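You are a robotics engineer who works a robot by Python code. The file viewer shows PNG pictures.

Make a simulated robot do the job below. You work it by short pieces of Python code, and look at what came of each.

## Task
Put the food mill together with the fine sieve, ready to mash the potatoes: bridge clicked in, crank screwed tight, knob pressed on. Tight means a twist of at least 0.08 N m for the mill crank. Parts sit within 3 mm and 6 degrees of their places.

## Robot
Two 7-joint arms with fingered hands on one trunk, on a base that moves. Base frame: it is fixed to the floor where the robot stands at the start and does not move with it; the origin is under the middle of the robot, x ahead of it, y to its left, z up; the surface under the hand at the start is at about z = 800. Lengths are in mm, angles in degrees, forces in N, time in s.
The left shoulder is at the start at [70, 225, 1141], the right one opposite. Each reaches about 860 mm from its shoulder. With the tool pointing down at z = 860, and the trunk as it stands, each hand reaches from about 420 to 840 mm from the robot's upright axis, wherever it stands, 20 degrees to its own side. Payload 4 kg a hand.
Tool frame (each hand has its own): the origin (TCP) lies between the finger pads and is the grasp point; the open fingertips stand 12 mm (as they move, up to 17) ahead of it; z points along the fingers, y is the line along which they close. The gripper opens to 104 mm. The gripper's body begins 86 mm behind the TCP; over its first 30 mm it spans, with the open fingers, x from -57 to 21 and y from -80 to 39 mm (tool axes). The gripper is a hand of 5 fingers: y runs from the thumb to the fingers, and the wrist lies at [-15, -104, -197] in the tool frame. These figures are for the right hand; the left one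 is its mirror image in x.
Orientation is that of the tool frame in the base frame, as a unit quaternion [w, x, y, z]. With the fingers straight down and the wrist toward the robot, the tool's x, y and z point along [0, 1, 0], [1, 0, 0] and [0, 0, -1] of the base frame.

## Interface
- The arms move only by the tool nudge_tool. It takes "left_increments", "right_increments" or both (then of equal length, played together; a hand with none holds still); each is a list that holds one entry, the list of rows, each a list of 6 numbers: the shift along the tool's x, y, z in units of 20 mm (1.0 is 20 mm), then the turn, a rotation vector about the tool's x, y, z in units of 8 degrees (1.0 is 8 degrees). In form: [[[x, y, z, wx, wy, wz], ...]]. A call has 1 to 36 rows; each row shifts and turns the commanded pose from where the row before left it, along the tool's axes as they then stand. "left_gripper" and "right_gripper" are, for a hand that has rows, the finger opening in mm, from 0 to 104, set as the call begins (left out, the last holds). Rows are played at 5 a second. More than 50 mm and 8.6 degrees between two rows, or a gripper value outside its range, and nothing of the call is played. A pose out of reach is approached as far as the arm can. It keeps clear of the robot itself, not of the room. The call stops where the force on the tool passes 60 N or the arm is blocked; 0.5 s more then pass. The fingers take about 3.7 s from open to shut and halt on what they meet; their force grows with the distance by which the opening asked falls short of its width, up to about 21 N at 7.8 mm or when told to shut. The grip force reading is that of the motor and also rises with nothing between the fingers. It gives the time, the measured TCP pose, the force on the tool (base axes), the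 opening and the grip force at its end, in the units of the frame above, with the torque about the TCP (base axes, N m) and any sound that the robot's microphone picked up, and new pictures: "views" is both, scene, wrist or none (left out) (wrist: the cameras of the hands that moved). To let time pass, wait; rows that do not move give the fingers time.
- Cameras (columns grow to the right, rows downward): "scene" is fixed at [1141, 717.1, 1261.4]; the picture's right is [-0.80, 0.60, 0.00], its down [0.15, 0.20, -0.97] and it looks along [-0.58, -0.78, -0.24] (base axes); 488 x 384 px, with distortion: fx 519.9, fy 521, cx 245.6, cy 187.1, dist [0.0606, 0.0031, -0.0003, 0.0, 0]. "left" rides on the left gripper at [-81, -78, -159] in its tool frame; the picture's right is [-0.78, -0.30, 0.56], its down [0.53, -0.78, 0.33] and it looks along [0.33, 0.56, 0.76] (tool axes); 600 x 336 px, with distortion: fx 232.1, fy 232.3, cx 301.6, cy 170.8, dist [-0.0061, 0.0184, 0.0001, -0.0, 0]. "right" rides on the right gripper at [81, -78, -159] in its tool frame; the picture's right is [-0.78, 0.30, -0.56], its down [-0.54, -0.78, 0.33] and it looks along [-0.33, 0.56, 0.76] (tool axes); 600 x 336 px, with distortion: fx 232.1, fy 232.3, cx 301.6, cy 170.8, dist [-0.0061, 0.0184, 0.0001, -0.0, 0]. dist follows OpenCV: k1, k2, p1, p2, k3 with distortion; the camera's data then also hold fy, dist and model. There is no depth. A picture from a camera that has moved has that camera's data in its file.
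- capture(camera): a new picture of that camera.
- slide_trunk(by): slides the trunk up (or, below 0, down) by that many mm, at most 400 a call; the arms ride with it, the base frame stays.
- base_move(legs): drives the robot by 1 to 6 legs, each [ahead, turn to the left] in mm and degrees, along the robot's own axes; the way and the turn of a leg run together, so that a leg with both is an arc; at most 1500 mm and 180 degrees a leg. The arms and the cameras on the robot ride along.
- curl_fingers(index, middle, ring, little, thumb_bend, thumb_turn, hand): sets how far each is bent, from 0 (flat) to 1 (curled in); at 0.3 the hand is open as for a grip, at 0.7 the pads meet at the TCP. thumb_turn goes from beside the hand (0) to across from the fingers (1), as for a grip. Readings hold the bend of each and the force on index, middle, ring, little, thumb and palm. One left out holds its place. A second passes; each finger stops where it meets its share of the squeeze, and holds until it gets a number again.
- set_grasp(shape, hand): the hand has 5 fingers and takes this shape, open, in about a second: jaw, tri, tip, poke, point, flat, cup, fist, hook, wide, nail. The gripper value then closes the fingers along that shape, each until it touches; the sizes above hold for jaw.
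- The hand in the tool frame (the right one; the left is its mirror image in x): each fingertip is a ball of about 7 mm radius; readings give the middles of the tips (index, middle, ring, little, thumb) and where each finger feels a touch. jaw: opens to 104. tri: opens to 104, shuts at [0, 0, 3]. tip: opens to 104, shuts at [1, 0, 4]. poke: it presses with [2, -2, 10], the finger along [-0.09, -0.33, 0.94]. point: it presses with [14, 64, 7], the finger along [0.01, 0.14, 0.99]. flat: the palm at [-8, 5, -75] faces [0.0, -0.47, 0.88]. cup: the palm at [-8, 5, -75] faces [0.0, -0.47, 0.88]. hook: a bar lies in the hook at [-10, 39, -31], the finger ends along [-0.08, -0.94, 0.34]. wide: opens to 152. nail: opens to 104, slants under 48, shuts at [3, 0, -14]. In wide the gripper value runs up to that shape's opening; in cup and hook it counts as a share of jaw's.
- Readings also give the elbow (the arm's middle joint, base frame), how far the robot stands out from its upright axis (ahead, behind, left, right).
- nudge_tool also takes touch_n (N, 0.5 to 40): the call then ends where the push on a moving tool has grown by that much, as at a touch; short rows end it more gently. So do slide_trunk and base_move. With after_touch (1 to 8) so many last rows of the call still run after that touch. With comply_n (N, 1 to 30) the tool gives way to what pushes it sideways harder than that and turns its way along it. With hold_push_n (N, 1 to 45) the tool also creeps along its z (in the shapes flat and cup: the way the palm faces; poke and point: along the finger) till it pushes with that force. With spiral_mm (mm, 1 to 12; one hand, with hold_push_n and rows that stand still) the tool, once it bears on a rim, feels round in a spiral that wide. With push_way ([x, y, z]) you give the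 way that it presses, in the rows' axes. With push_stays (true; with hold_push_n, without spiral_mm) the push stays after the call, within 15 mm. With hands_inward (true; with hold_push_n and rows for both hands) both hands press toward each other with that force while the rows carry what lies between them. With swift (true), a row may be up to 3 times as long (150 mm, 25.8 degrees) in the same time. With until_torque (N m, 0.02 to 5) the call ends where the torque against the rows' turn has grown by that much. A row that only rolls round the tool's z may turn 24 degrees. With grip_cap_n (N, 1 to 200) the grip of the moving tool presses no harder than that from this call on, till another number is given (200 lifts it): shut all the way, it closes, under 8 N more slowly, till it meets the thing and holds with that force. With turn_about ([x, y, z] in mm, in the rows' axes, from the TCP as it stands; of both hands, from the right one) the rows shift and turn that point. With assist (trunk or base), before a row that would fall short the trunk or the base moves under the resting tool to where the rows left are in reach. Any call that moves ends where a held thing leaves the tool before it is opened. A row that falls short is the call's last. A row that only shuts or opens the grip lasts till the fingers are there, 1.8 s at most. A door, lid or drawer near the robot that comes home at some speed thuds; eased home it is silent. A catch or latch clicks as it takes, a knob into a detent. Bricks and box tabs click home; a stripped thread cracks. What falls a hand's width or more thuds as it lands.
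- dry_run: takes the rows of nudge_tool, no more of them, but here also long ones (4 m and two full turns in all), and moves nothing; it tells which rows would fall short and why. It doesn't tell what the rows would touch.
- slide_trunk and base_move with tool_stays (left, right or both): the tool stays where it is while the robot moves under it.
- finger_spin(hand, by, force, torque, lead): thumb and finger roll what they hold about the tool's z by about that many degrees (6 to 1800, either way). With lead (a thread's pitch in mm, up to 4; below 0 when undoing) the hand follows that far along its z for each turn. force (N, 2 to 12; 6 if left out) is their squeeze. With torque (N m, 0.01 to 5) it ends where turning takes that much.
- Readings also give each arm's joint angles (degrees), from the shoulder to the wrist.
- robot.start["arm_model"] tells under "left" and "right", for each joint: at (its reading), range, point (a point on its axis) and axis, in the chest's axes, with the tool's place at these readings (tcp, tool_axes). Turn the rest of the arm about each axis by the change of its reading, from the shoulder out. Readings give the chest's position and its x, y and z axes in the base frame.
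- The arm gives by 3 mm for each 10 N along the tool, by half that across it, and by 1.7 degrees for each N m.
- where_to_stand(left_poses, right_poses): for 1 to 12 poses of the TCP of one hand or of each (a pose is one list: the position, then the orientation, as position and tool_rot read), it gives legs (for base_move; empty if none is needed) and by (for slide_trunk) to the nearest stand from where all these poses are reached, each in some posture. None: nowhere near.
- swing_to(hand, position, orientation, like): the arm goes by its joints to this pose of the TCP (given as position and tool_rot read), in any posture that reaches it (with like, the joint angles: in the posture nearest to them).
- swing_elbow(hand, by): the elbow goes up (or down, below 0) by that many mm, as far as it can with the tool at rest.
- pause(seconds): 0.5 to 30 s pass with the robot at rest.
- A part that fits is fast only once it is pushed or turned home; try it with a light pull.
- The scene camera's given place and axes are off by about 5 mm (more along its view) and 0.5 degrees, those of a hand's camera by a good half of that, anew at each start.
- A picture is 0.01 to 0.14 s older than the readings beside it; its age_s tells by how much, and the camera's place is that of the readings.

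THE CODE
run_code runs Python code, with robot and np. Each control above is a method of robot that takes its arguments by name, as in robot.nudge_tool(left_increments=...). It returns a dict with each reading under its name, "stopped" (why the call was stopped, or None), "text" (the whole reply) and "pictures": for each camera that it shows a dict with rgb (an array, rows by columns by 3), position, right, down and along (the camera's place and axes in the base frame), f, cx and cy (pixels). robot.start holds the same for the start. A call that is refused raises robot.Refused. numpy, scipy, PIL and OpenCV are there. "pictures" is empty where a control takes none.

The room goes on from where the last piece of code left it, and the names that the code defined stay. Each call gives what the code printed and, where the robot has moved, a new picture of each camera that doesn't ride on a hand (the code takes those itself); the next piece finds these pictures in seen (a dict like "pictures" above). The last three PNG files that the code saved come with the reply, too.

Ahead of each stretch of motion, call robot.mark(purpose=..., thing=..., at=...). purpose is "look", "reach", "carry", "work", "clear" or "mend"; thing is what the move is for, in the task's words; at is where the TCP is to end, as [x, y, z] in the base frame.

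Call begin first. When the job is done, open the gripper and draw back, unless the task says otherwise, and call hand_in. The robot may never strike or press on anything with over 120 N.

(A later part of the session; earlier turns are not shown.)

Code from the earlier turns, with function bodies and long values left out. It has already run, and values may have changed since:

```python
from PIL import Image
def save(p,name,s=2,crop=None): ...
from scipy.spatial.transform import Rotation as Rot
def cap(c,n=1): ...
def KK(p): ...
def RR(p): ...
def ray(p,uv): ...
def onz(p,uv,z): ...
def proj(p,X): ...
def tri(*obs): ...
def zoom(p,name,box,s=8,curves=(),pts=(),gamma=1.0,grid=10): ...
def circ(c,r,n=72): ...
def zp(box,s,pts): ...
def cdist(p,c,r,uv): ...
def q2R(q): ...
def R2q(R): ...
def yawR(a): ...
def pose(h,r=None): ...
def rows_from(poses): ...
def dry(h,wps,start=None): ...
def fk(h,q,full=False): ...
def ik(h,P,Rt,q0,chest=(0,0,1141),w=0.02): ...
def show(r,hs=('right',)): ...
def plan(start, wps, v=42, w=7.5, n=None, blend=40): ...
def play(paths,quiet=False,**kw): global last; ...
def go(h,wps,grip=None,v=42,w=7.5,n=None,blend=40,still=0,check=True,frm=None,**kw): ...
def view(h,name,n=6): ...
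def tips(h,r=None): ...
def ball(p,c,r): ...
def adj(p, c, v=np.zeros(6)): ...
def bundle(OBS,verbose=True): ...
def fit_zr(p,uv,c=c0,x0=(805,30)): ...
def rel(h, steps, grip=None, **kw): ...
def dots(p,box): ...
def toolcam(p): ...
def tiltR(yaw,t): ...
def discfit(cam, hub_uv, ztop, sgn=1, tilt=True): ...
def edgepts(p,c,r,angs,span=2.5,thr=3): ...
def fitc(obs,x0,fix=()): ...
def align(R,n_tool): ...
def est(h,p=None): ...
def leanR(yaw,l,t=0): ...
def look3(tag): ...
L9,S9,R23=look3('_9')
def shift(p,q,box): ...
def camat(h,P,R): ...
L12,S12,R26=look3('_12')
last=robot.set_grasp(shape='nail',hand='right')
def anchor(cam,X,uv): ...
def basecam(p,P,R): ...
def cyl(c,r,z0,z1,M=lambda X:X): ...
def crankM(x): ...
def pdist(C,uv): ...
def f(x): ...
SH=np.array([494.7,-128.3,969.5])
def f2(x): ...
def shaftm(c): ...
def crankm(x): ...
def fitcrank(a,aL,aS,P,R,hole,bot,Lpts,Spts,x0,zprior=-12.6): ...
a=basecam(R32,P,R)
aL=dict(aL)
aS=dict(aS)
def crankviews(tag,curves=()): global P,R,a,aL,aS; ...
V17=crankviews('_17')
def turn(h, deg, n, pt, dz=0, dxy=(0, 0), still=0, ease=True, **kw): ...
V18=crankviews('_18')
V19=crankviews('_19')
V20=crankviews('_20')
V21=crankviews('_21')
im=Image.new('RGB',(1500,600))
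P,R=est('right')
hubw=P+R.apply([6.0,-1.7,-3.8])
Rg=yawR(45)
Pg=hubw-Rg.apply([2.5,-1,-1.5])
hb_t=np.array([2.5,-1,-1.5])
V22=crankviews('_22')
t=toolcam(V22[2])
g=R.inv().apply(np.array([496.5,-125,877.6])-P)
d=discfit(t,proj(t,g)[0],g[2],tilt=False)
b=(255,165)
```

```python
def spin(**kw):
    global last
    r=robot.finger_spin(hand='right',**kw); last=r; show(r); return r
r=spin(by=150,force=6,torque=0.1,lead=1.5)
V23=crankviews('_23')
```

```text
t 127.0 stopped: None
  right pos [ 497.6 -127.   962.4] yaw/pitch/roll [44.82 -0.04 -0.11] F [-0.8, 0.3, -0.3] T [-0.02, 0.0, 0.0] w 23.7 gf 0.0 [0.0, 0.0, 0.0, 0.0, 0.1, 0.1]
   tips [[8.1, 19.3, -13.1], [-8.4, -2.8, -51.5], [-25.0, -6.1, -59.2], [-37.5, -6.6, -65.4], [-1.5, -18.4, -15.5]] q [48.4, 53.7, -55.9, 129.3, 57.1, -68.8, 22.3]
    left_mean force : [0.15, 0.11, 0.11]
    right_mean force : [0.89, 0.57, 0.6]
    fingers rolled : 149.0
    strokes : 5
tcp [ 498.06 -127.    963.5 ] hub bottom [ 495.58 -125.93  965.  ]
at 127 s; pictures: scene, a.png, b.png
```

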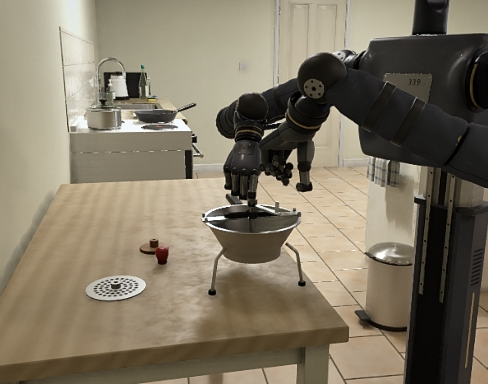

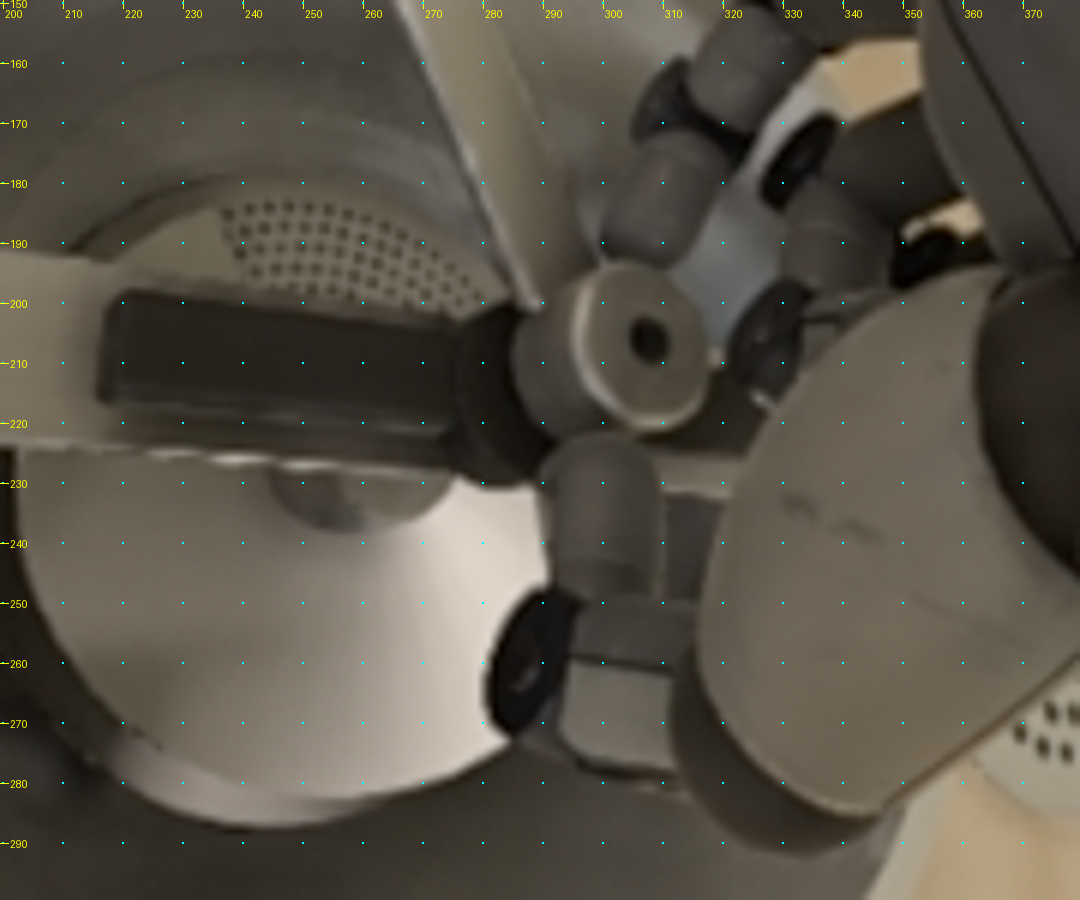

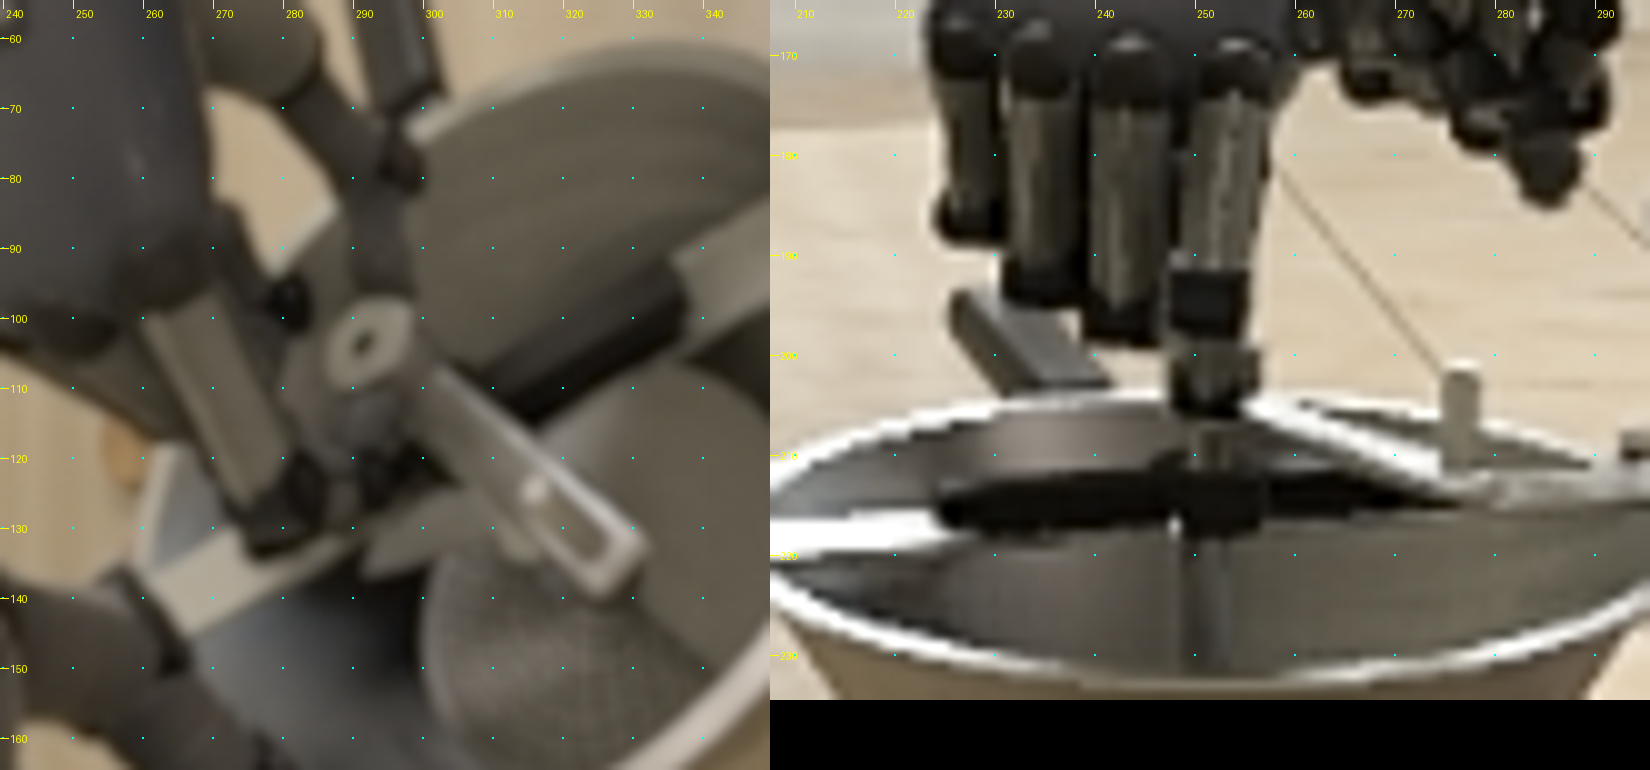

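```python
def ang(X,c): return round(float(np.degrees(np.arctan2(X[1]-c[1],X[0]-c[0]))),1),round(float(np.hypot(X[0]-c[0],X[1]-c[1])),1)
c=tri((aL,(291.7,103.8)),(a,(307.7,206.5)),(aS,(251.5,198.3)));print(c); c=c[0]
pt=tri((aL,(316.1,124.5)),(aS,(276.6,201.2)));print('pin',pt,ang(pt[0],c))
print('tip2 now',ang(onz(aL,(291.3,137.2),899),c),'before',ang(onz(aL,(310.7,158.7),899),c),'at first',ang(onz(aL,(312.8,156.8),899),SH))
print('tip1 now',ang(onz(a,(236,184),870),c))
im=Image.new('RGB',(1500,1200))
for i,s_ in enumerate((S12,V17[1],V18[1],V19[1],V22[1],V23[1])): im.paste(zoom(s_,None,(240,190,265,220),20,gamma=.8),(500*(i%3),600*(i//3)))
im.save('c.png')
zoom(V23[0],'a.png',(240,50,410,205),7,gamma=.7)
zoom(L9,'b.png',(262,185,312,230),22,gamma=.6)
```

```text
(array([ 498.37, -124.65,  979.45]), [array([-0.4, -0.2]), array([ 0.1, -0.1]), array([0.2, 0.3])])
pin (array([492.85, -49.28, 989.34]), [array([-0.3, -0.1]), array([0.1, 0.1])]) (94.2, 75.6)
tip2 now (-37.1, 59.4) before (38.0, 55.3) at first (41.9, 57.0)
tip1 now (93.3, 53.9)
at 127 s; pictures: c.png, a.png, b.png
```

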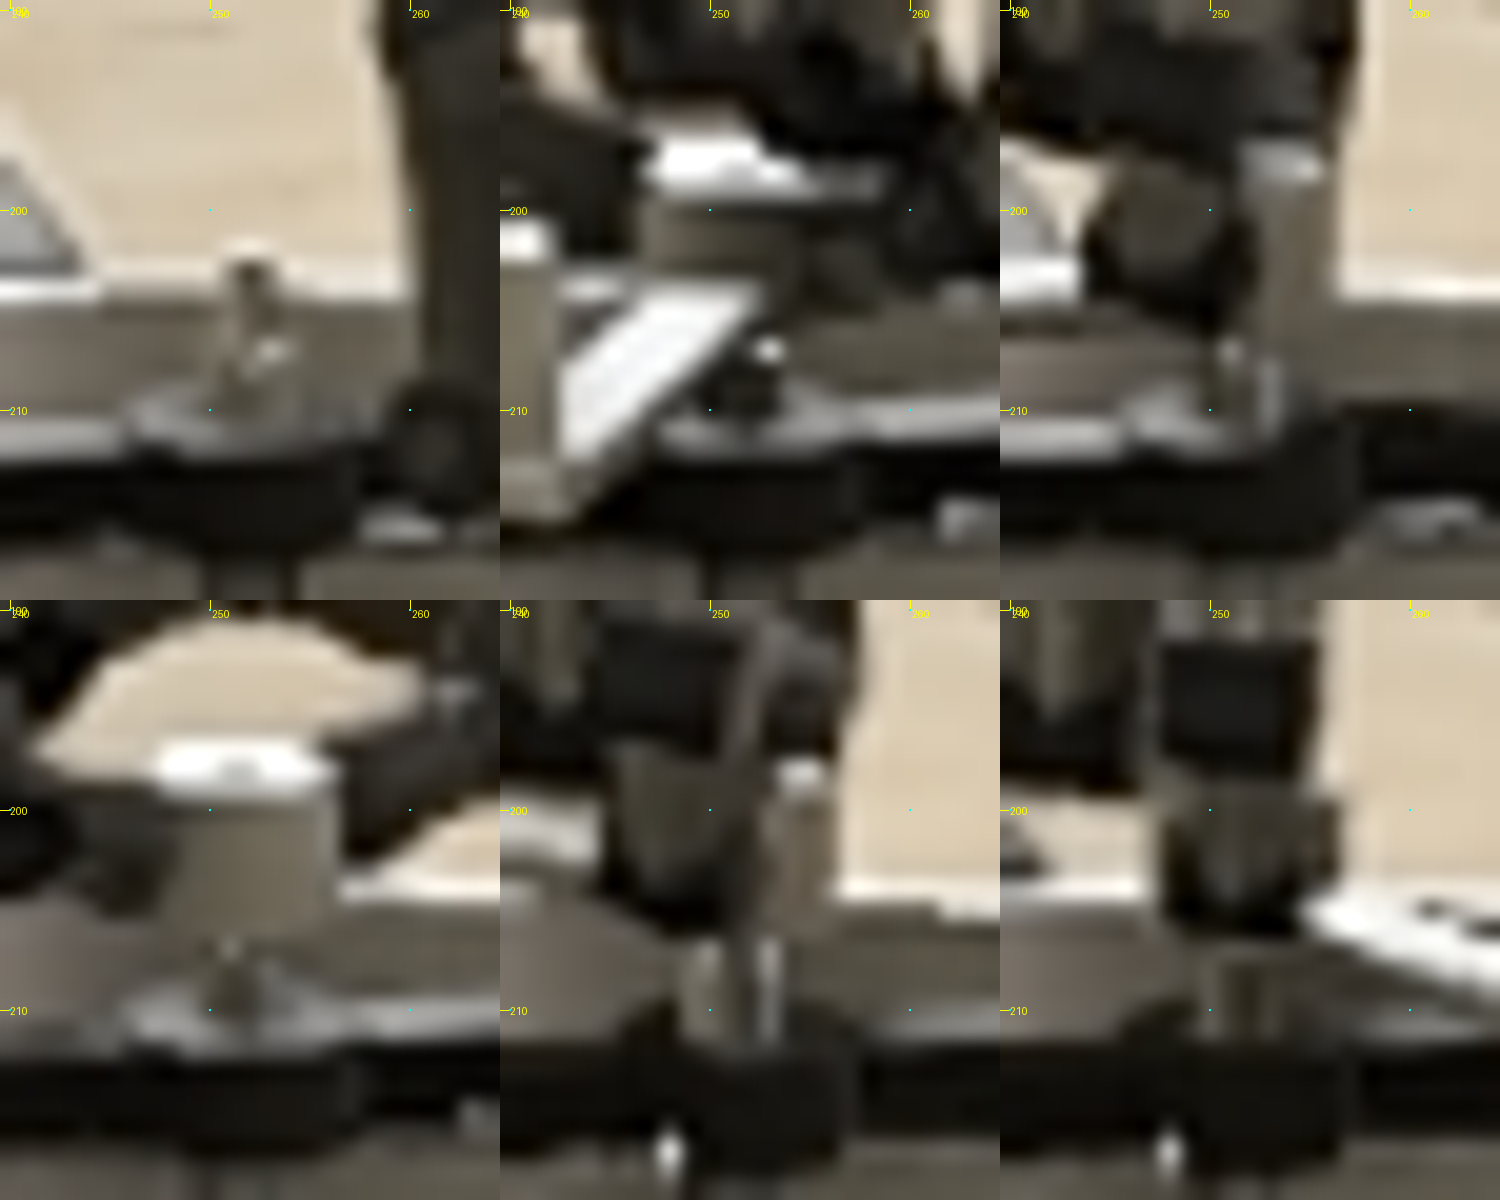

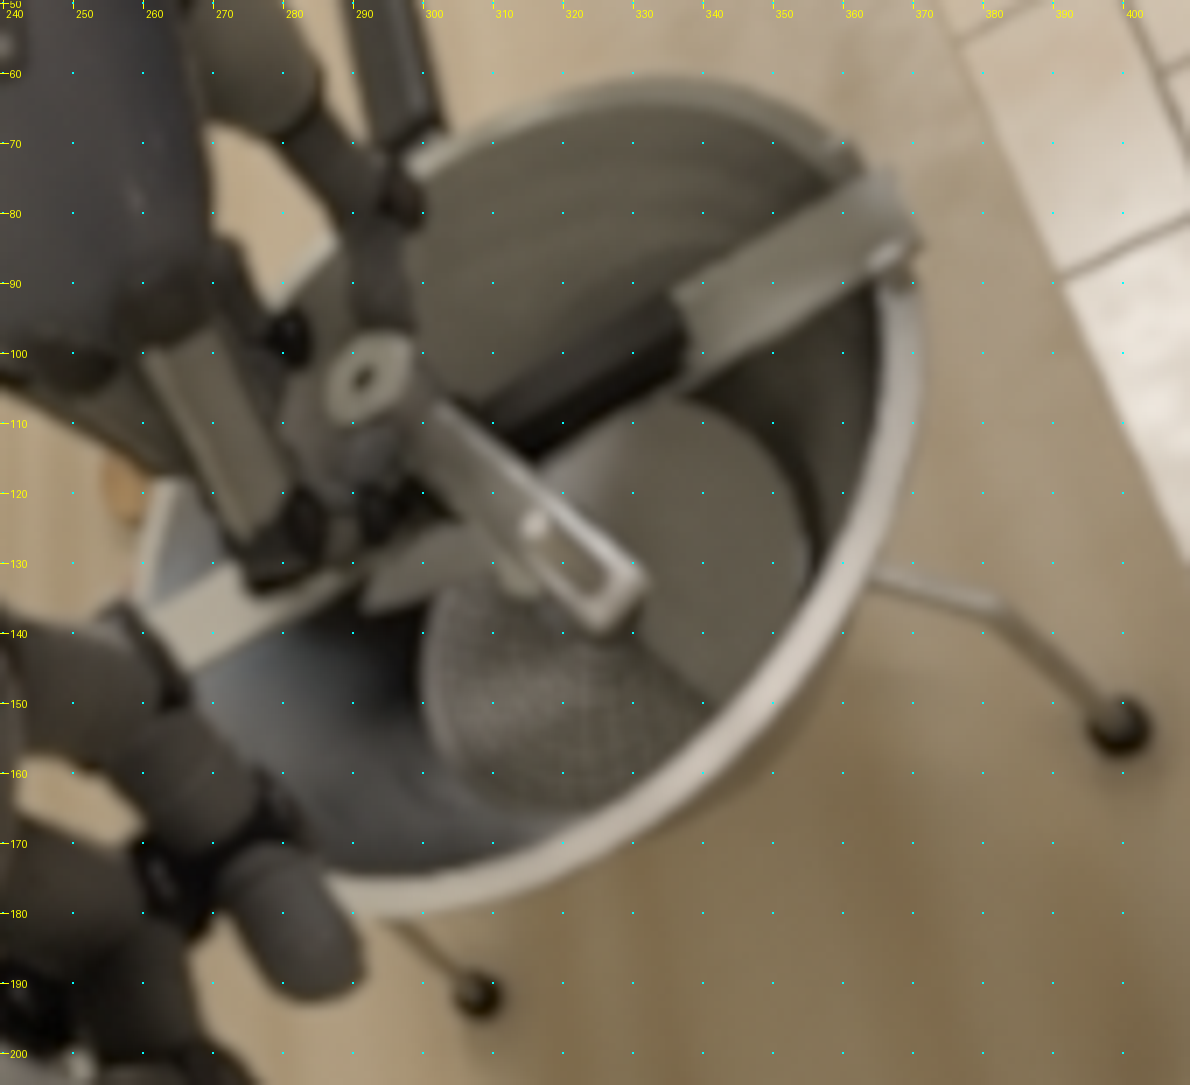

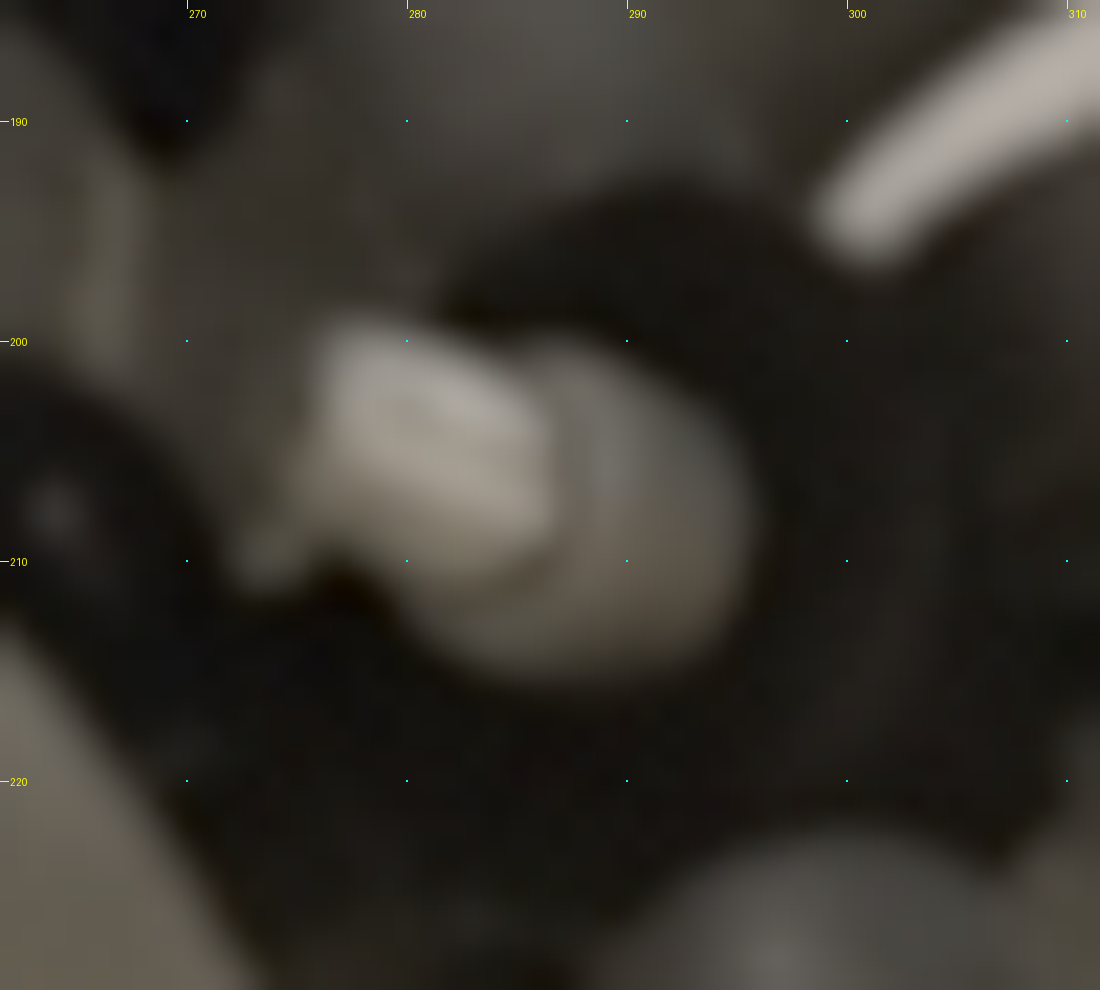

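```python
CC=onz(a,(307.7,206.5),979.8)[:2]; print(CC)
def pol(deg,r,z,c=None):
    c=CC if c is None else c
    return np.array([c[0]+r*np.cos(np.radians(deg)),c[1]+r*np.sin(np.radians(deg)),z])
RP=yawR(65)
robot.mark(purpose='work',thing='crank',at=[float(v) for v in pol(112,75,981)])
r=go('right',[(P+[0,0,30],R),(pol(114,75,1008),RP)],frm=(P,R),grip=32,blend=20,quiet=True)
last=robot.set_grasp(shape='poke',hand='right'); show(last)
V24=crankviews('_24')
t=toolcam(V24[2]); zoom(t,'c.png',(230,130,400,300),6,gamma=.7,curves=[ball(t,np.array(x),7) for x in last['right_fingertips']])
```

```text
[ 497.98 -124.67]
t 130.2 stopped: None
  right pos [ 465.6  -56.4 1007.3] yaw/pitch/roll [64.71  0.05  0.22] F [-0.3, -0.5, 0.5] T [0.03, 0.0, -0.01] w 0.2 gf 0.1 [0.1, 0.1, 0.0, 0.0, 0.0, 0.0]
   tips [[2.1, 6.7, 5.7], [-9.2, -3.0, -42.0], [-24.8, -7.0, -50.0], [-37.7, -7.9, -55.1], [11.2, 0.5, -37.7]] q [56.9, 42.6, -57.2, 128.7, 68.9, -74.8, 11.4]
tcp [ 466.32  -57.37 1006.91] hub bottom [ 463.64  -57.21 1008.42]
at 130 s; pictures: scene, a.png, b.png, c.png
```

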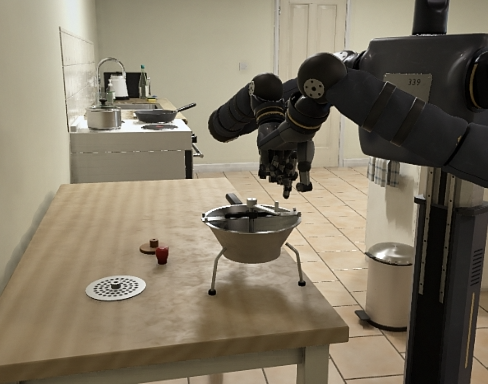

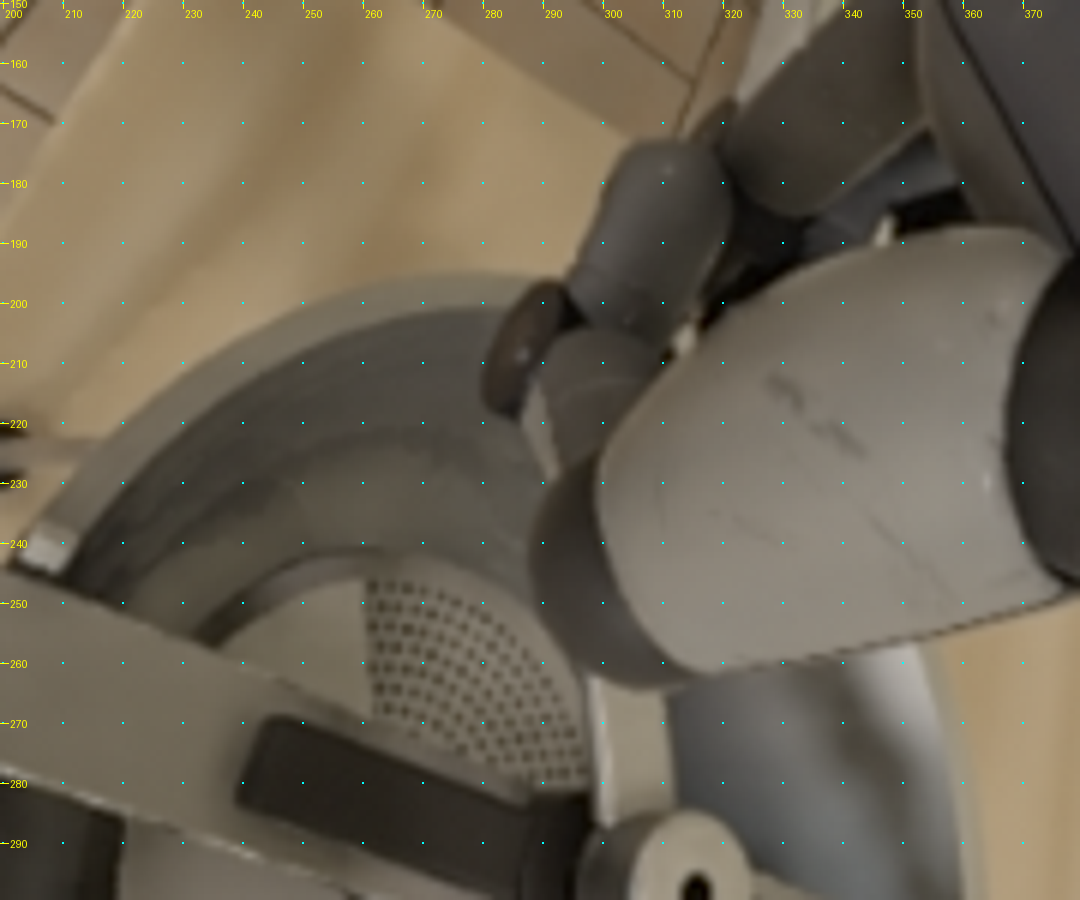

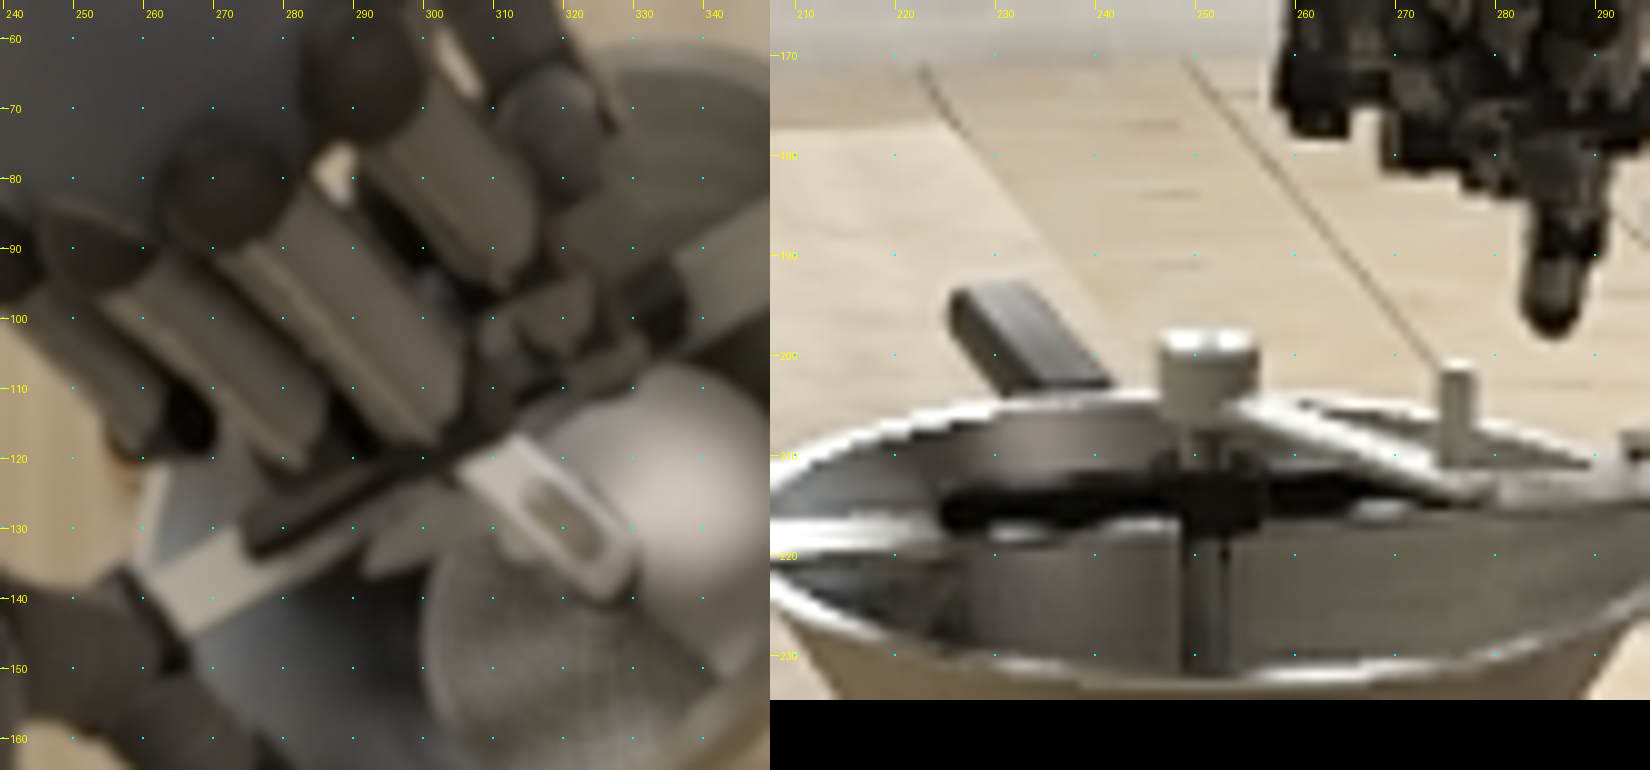

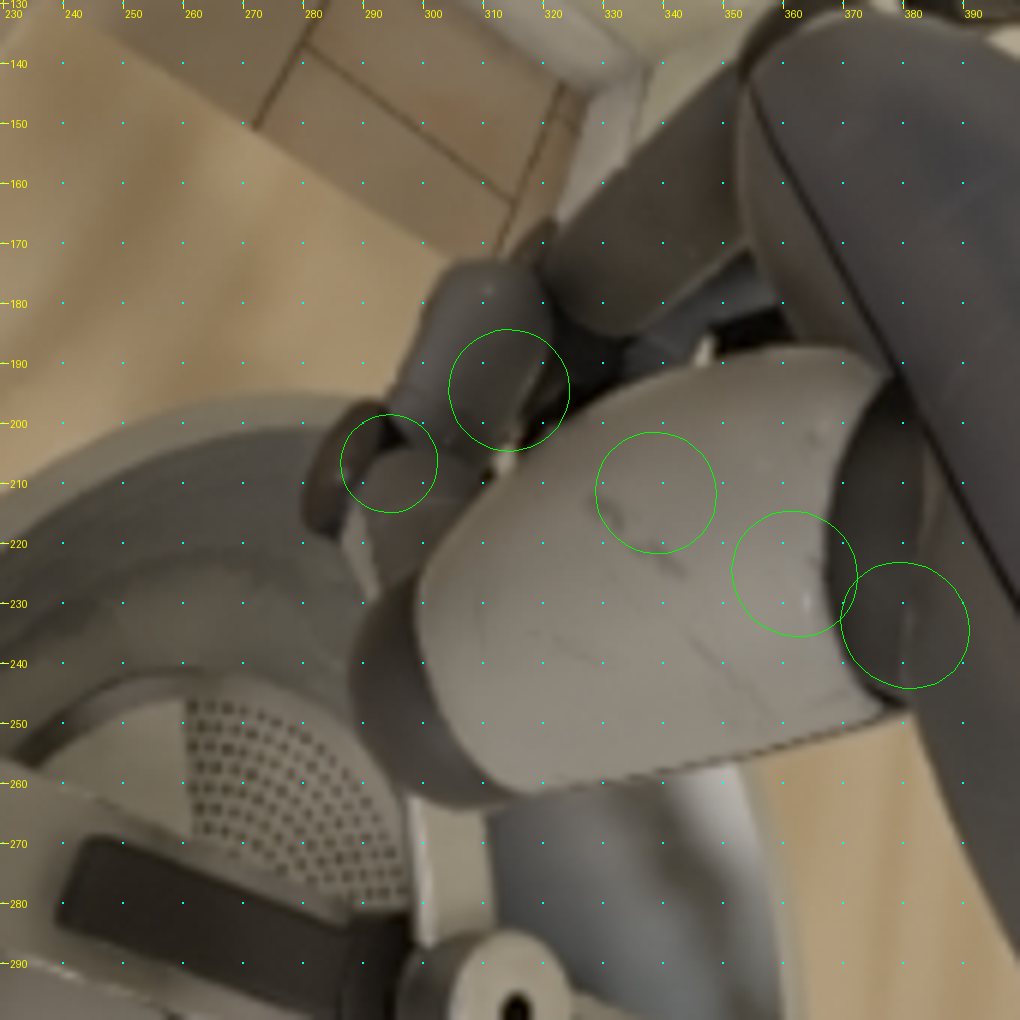

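```python
TIP=np.array([2.4,3,4.5])
r=go('right',[(pol(109,75,978)-RP.apply(TIP),RP)],frm=(P,R),n=3)
P,R=est('right'); print(P, ang(P+R.apply(last['right_fingertips'][0]),CC))
```

```text
t 131.3 stopped: None
  right pos [475.3 -54.7 983.2] yaw/pitch/roll [65.29 -0.2   0.16] F [0.3, -0.4, -0.6] T [0.03, 0.03, 0.02] w 0.2 gf 0.0 [0.1, 0.1, 0.2, 0.0, 0.0, 0.0]
   tips [[2.0, 0.7, 2.8], [-7.8, -4.1, -46.9], [-24.4, -7.8, -54.3], [-36.8, -8.3, -61.5], [5.4, -3.5, -41.1]] q [54.5, 42.7, -58.6, 126.3, 66.9, -72.2, 8.2]
    right joints allow a turn about the tool's z of : [140.0, -130.0]
[475.66 -55.26 983.72] (108.6, 74.8)
at 131 s; pictures: scene
```

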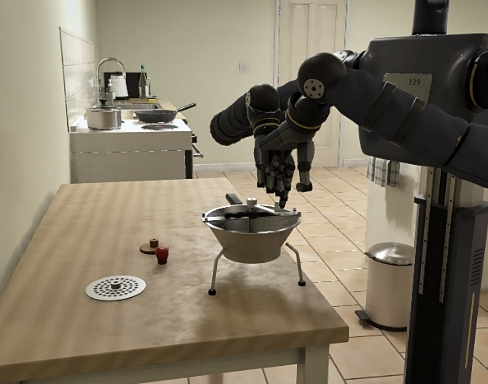

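```python
TIP=np.array([2.2,1.5,2.8])
def wind(deg,z,rad=75.2,step=20,ramp=3,still=0,**kw):
    P,R=est('right'); t0=P+R.apply(TIP); a0,r0=ang(t0,CC)
    n=int(np.ceil(abs(deg)/step))+ramp-1
    sp=np.minimum(1,np.minimum(np.arange(1,n+1),np.arange(n,0,-1))/ramp); fr=np.r_[0,np.cumsum(sp)]/sp.sum(); ps=[(P,R)]
    for i,u in enumerate(fr[1:]):
        k=min(1,(i+1)/min(3,n)); ps.append((pol(a0+deg*u,r0+(rad-r0)*k,t0[2]+(z-t0[2])*k)-R.apply(TIP),R))
    ps+=[ps[-1]]*still
    d=robot.dry_run(right_increments=[rows_from(ps)])
    if 'every row is in reach' not in d['text']: print(d['text']); raise RuntimeError('reach')
    r=play({'right':ps},**kw); P,R=est('right'); print('finger',ang(P+R.apply(TIP),CC),(P+R.apply(TIP))[2]); return r
def mviews(tag):
    global P,R,a,aL,aS
    l,s_,r_=look3(tag); P,R=est('right',r_); a=basecam(r_,P,R)
    aL=dict(aL);aL['rgb']=l['rgb']; aS=dict(aS); aS['rgb']=s_['rgb']
    zoom(a,'a.png',(130,60,400,320),4,gamma=.7,grid=20)
    im=Image.new('RGB',(1780,900)); im.paste(zoom(aL,None,(235,45,385,195),6,gamma=.7),(0,0)); im.paste(zoom(aS,None,(197,150,307,262),8,gamma=.8),(900,0)); im.save('b.png')
    return l,s_,r_
r=wind(-210,975,step=16)
V25=mviews('_25')
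```

```text
t 134.9 stopped: None
  right pos [ 483.3 -202.5  977.2] yaw/pitch/roll [65.29 -0.2   0.16] F [0.1, -0.3, 0.4] T [-0.05, 0.0, -0.01] w 0.2 gf 0.0 [0.3, 0.0, 0.0, 0.1, 0.0, 0.0]
   tips [[2.0, 0.7, 2.8], [-7.8, -4.1, -46.9], [-24.4, -7.8, -54.3], [-36.8, -8.3, -61.5], [5.4, -3.5, -41.1]] q [45.7, 67.9, -49.2, 123.9, 87.4, -61.8, -17.8]
    right joints allow a turn about the tool's z of : [150.0, -180.0]
finger (-101.3, 76.5) 974.9341287375166
at 135 s; pictures: scene, a.png, b.png
```

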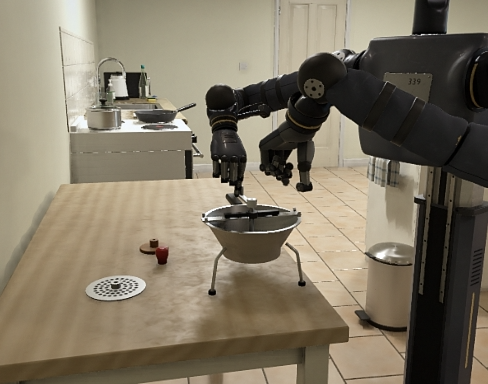

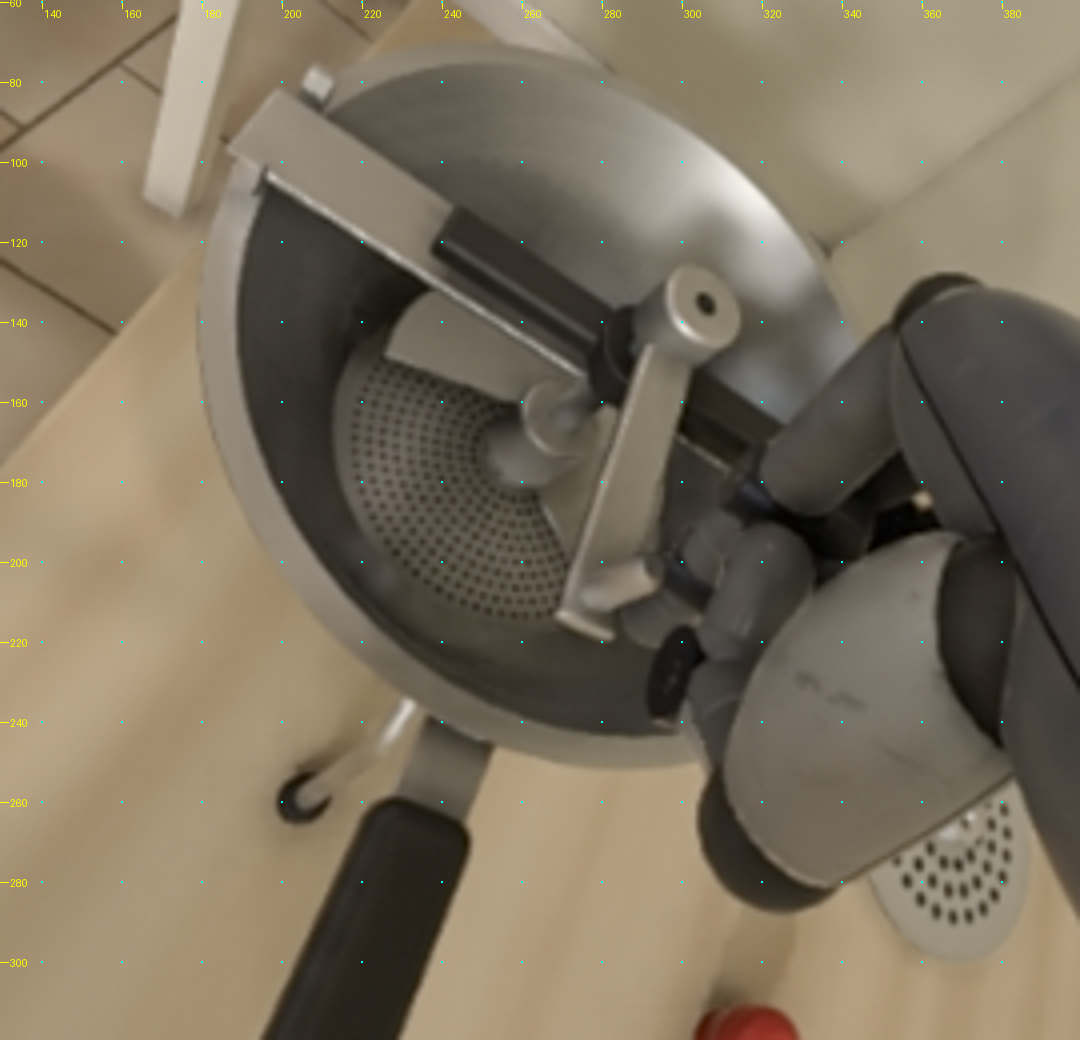

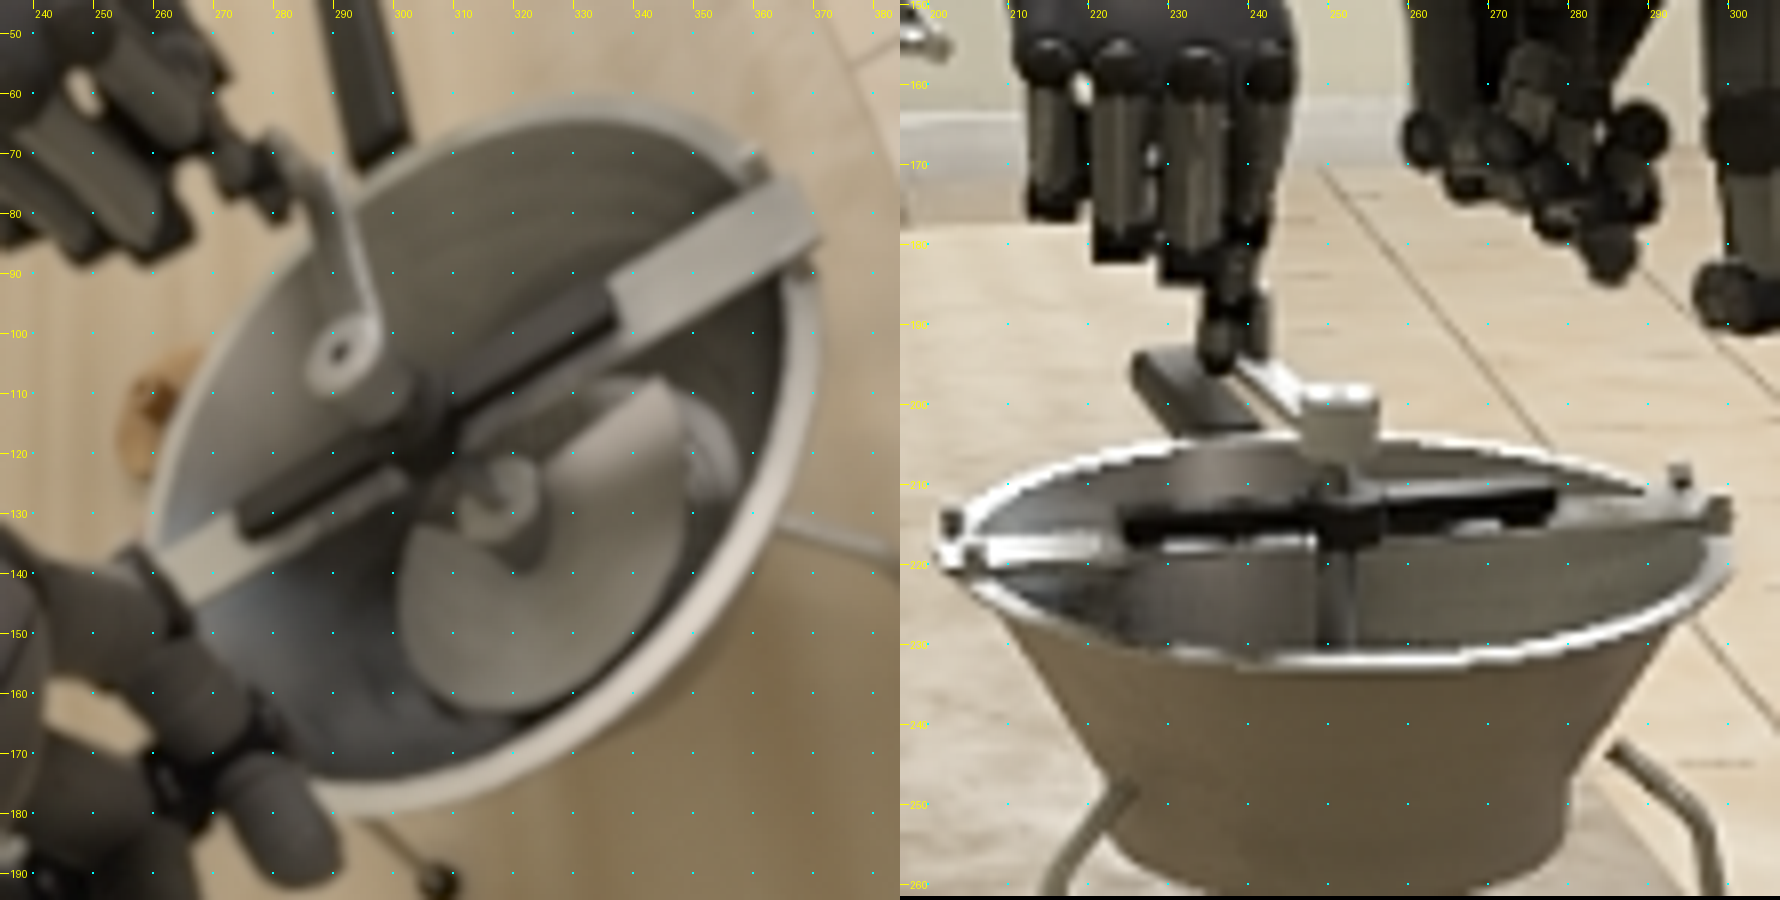

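```python
CC=onz(a,(305.8,135.3),979.5)[:2]; print(CC)
print('pin',ang(onz(a,(291.5,202.5),990),CC),'tip2',ang(onz(a,(225.5,148),899.8),CC),ang(onz(aL,(344,107),899.8),(498.3,-124.7)),'tip1',ang(onz(aL,(303.5,131.8),869.5),(498.3,-124.7)))
print('arm end',ang(onz(a,(268.5,213.5),967),CC),ang(onz(a,(282.5,219),967),CC))
robot.mark(purpose='reach',thing='mill rotor (blade), to hold it still',at=[505,30,920])
last=robot.curl_fingers(hand='left',index=0,middle=0,ring=1,little=1); show(last,('left',)); print(last['left_bend'])
S18=view('scene','S18'); L18=view('left','L18')
zoom(S18,'a.png',(230,100,350,215),9,gamma=.6)
zoom(L18,'b.png',(100,30,400,300),4,gamma=.6,grid=20)
```

```text
[ 498.   -124.37]
pin (-110.2, 77.2) tip2 (169.6, 56.1) (172.6, 55.1) tip1 (-62.4, 58.7)
arm end (-114.5, 84.5) (-105.2, 83.7)
t 136.2 stopped: None
  left pos [ 551.6   59.9 1041.8] yaw/pitch/roll [-102.29    0.29    0.55] F [0.5, 0.4, 0.6] T [0.0, 0.01, -0.03] w 56.7 gf 0.0 [0.1, 0.1, 0.0, 0.1, 0.1, 0.0]
   tips [[-8.6, 45.4, -7.4], [10.1, 6.7, -24.2], [25.5, -10.0, -62.2], [35.8, -9.1, -67.3], [-2.0, -26.3, -14.9]] q [65.1, 29.4, -51.9, 95.2, 95.1, -89.1, -43.1]
    left_mean force : [-0.06, 0.01, 0.03]
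    right_mean force : [0.12, -0.11, 0.1]
[0.45, 0.79, 1.0, 1.0, 0.43, 1.0]
at 136 s; pictures: scene, a.png, b.png
```

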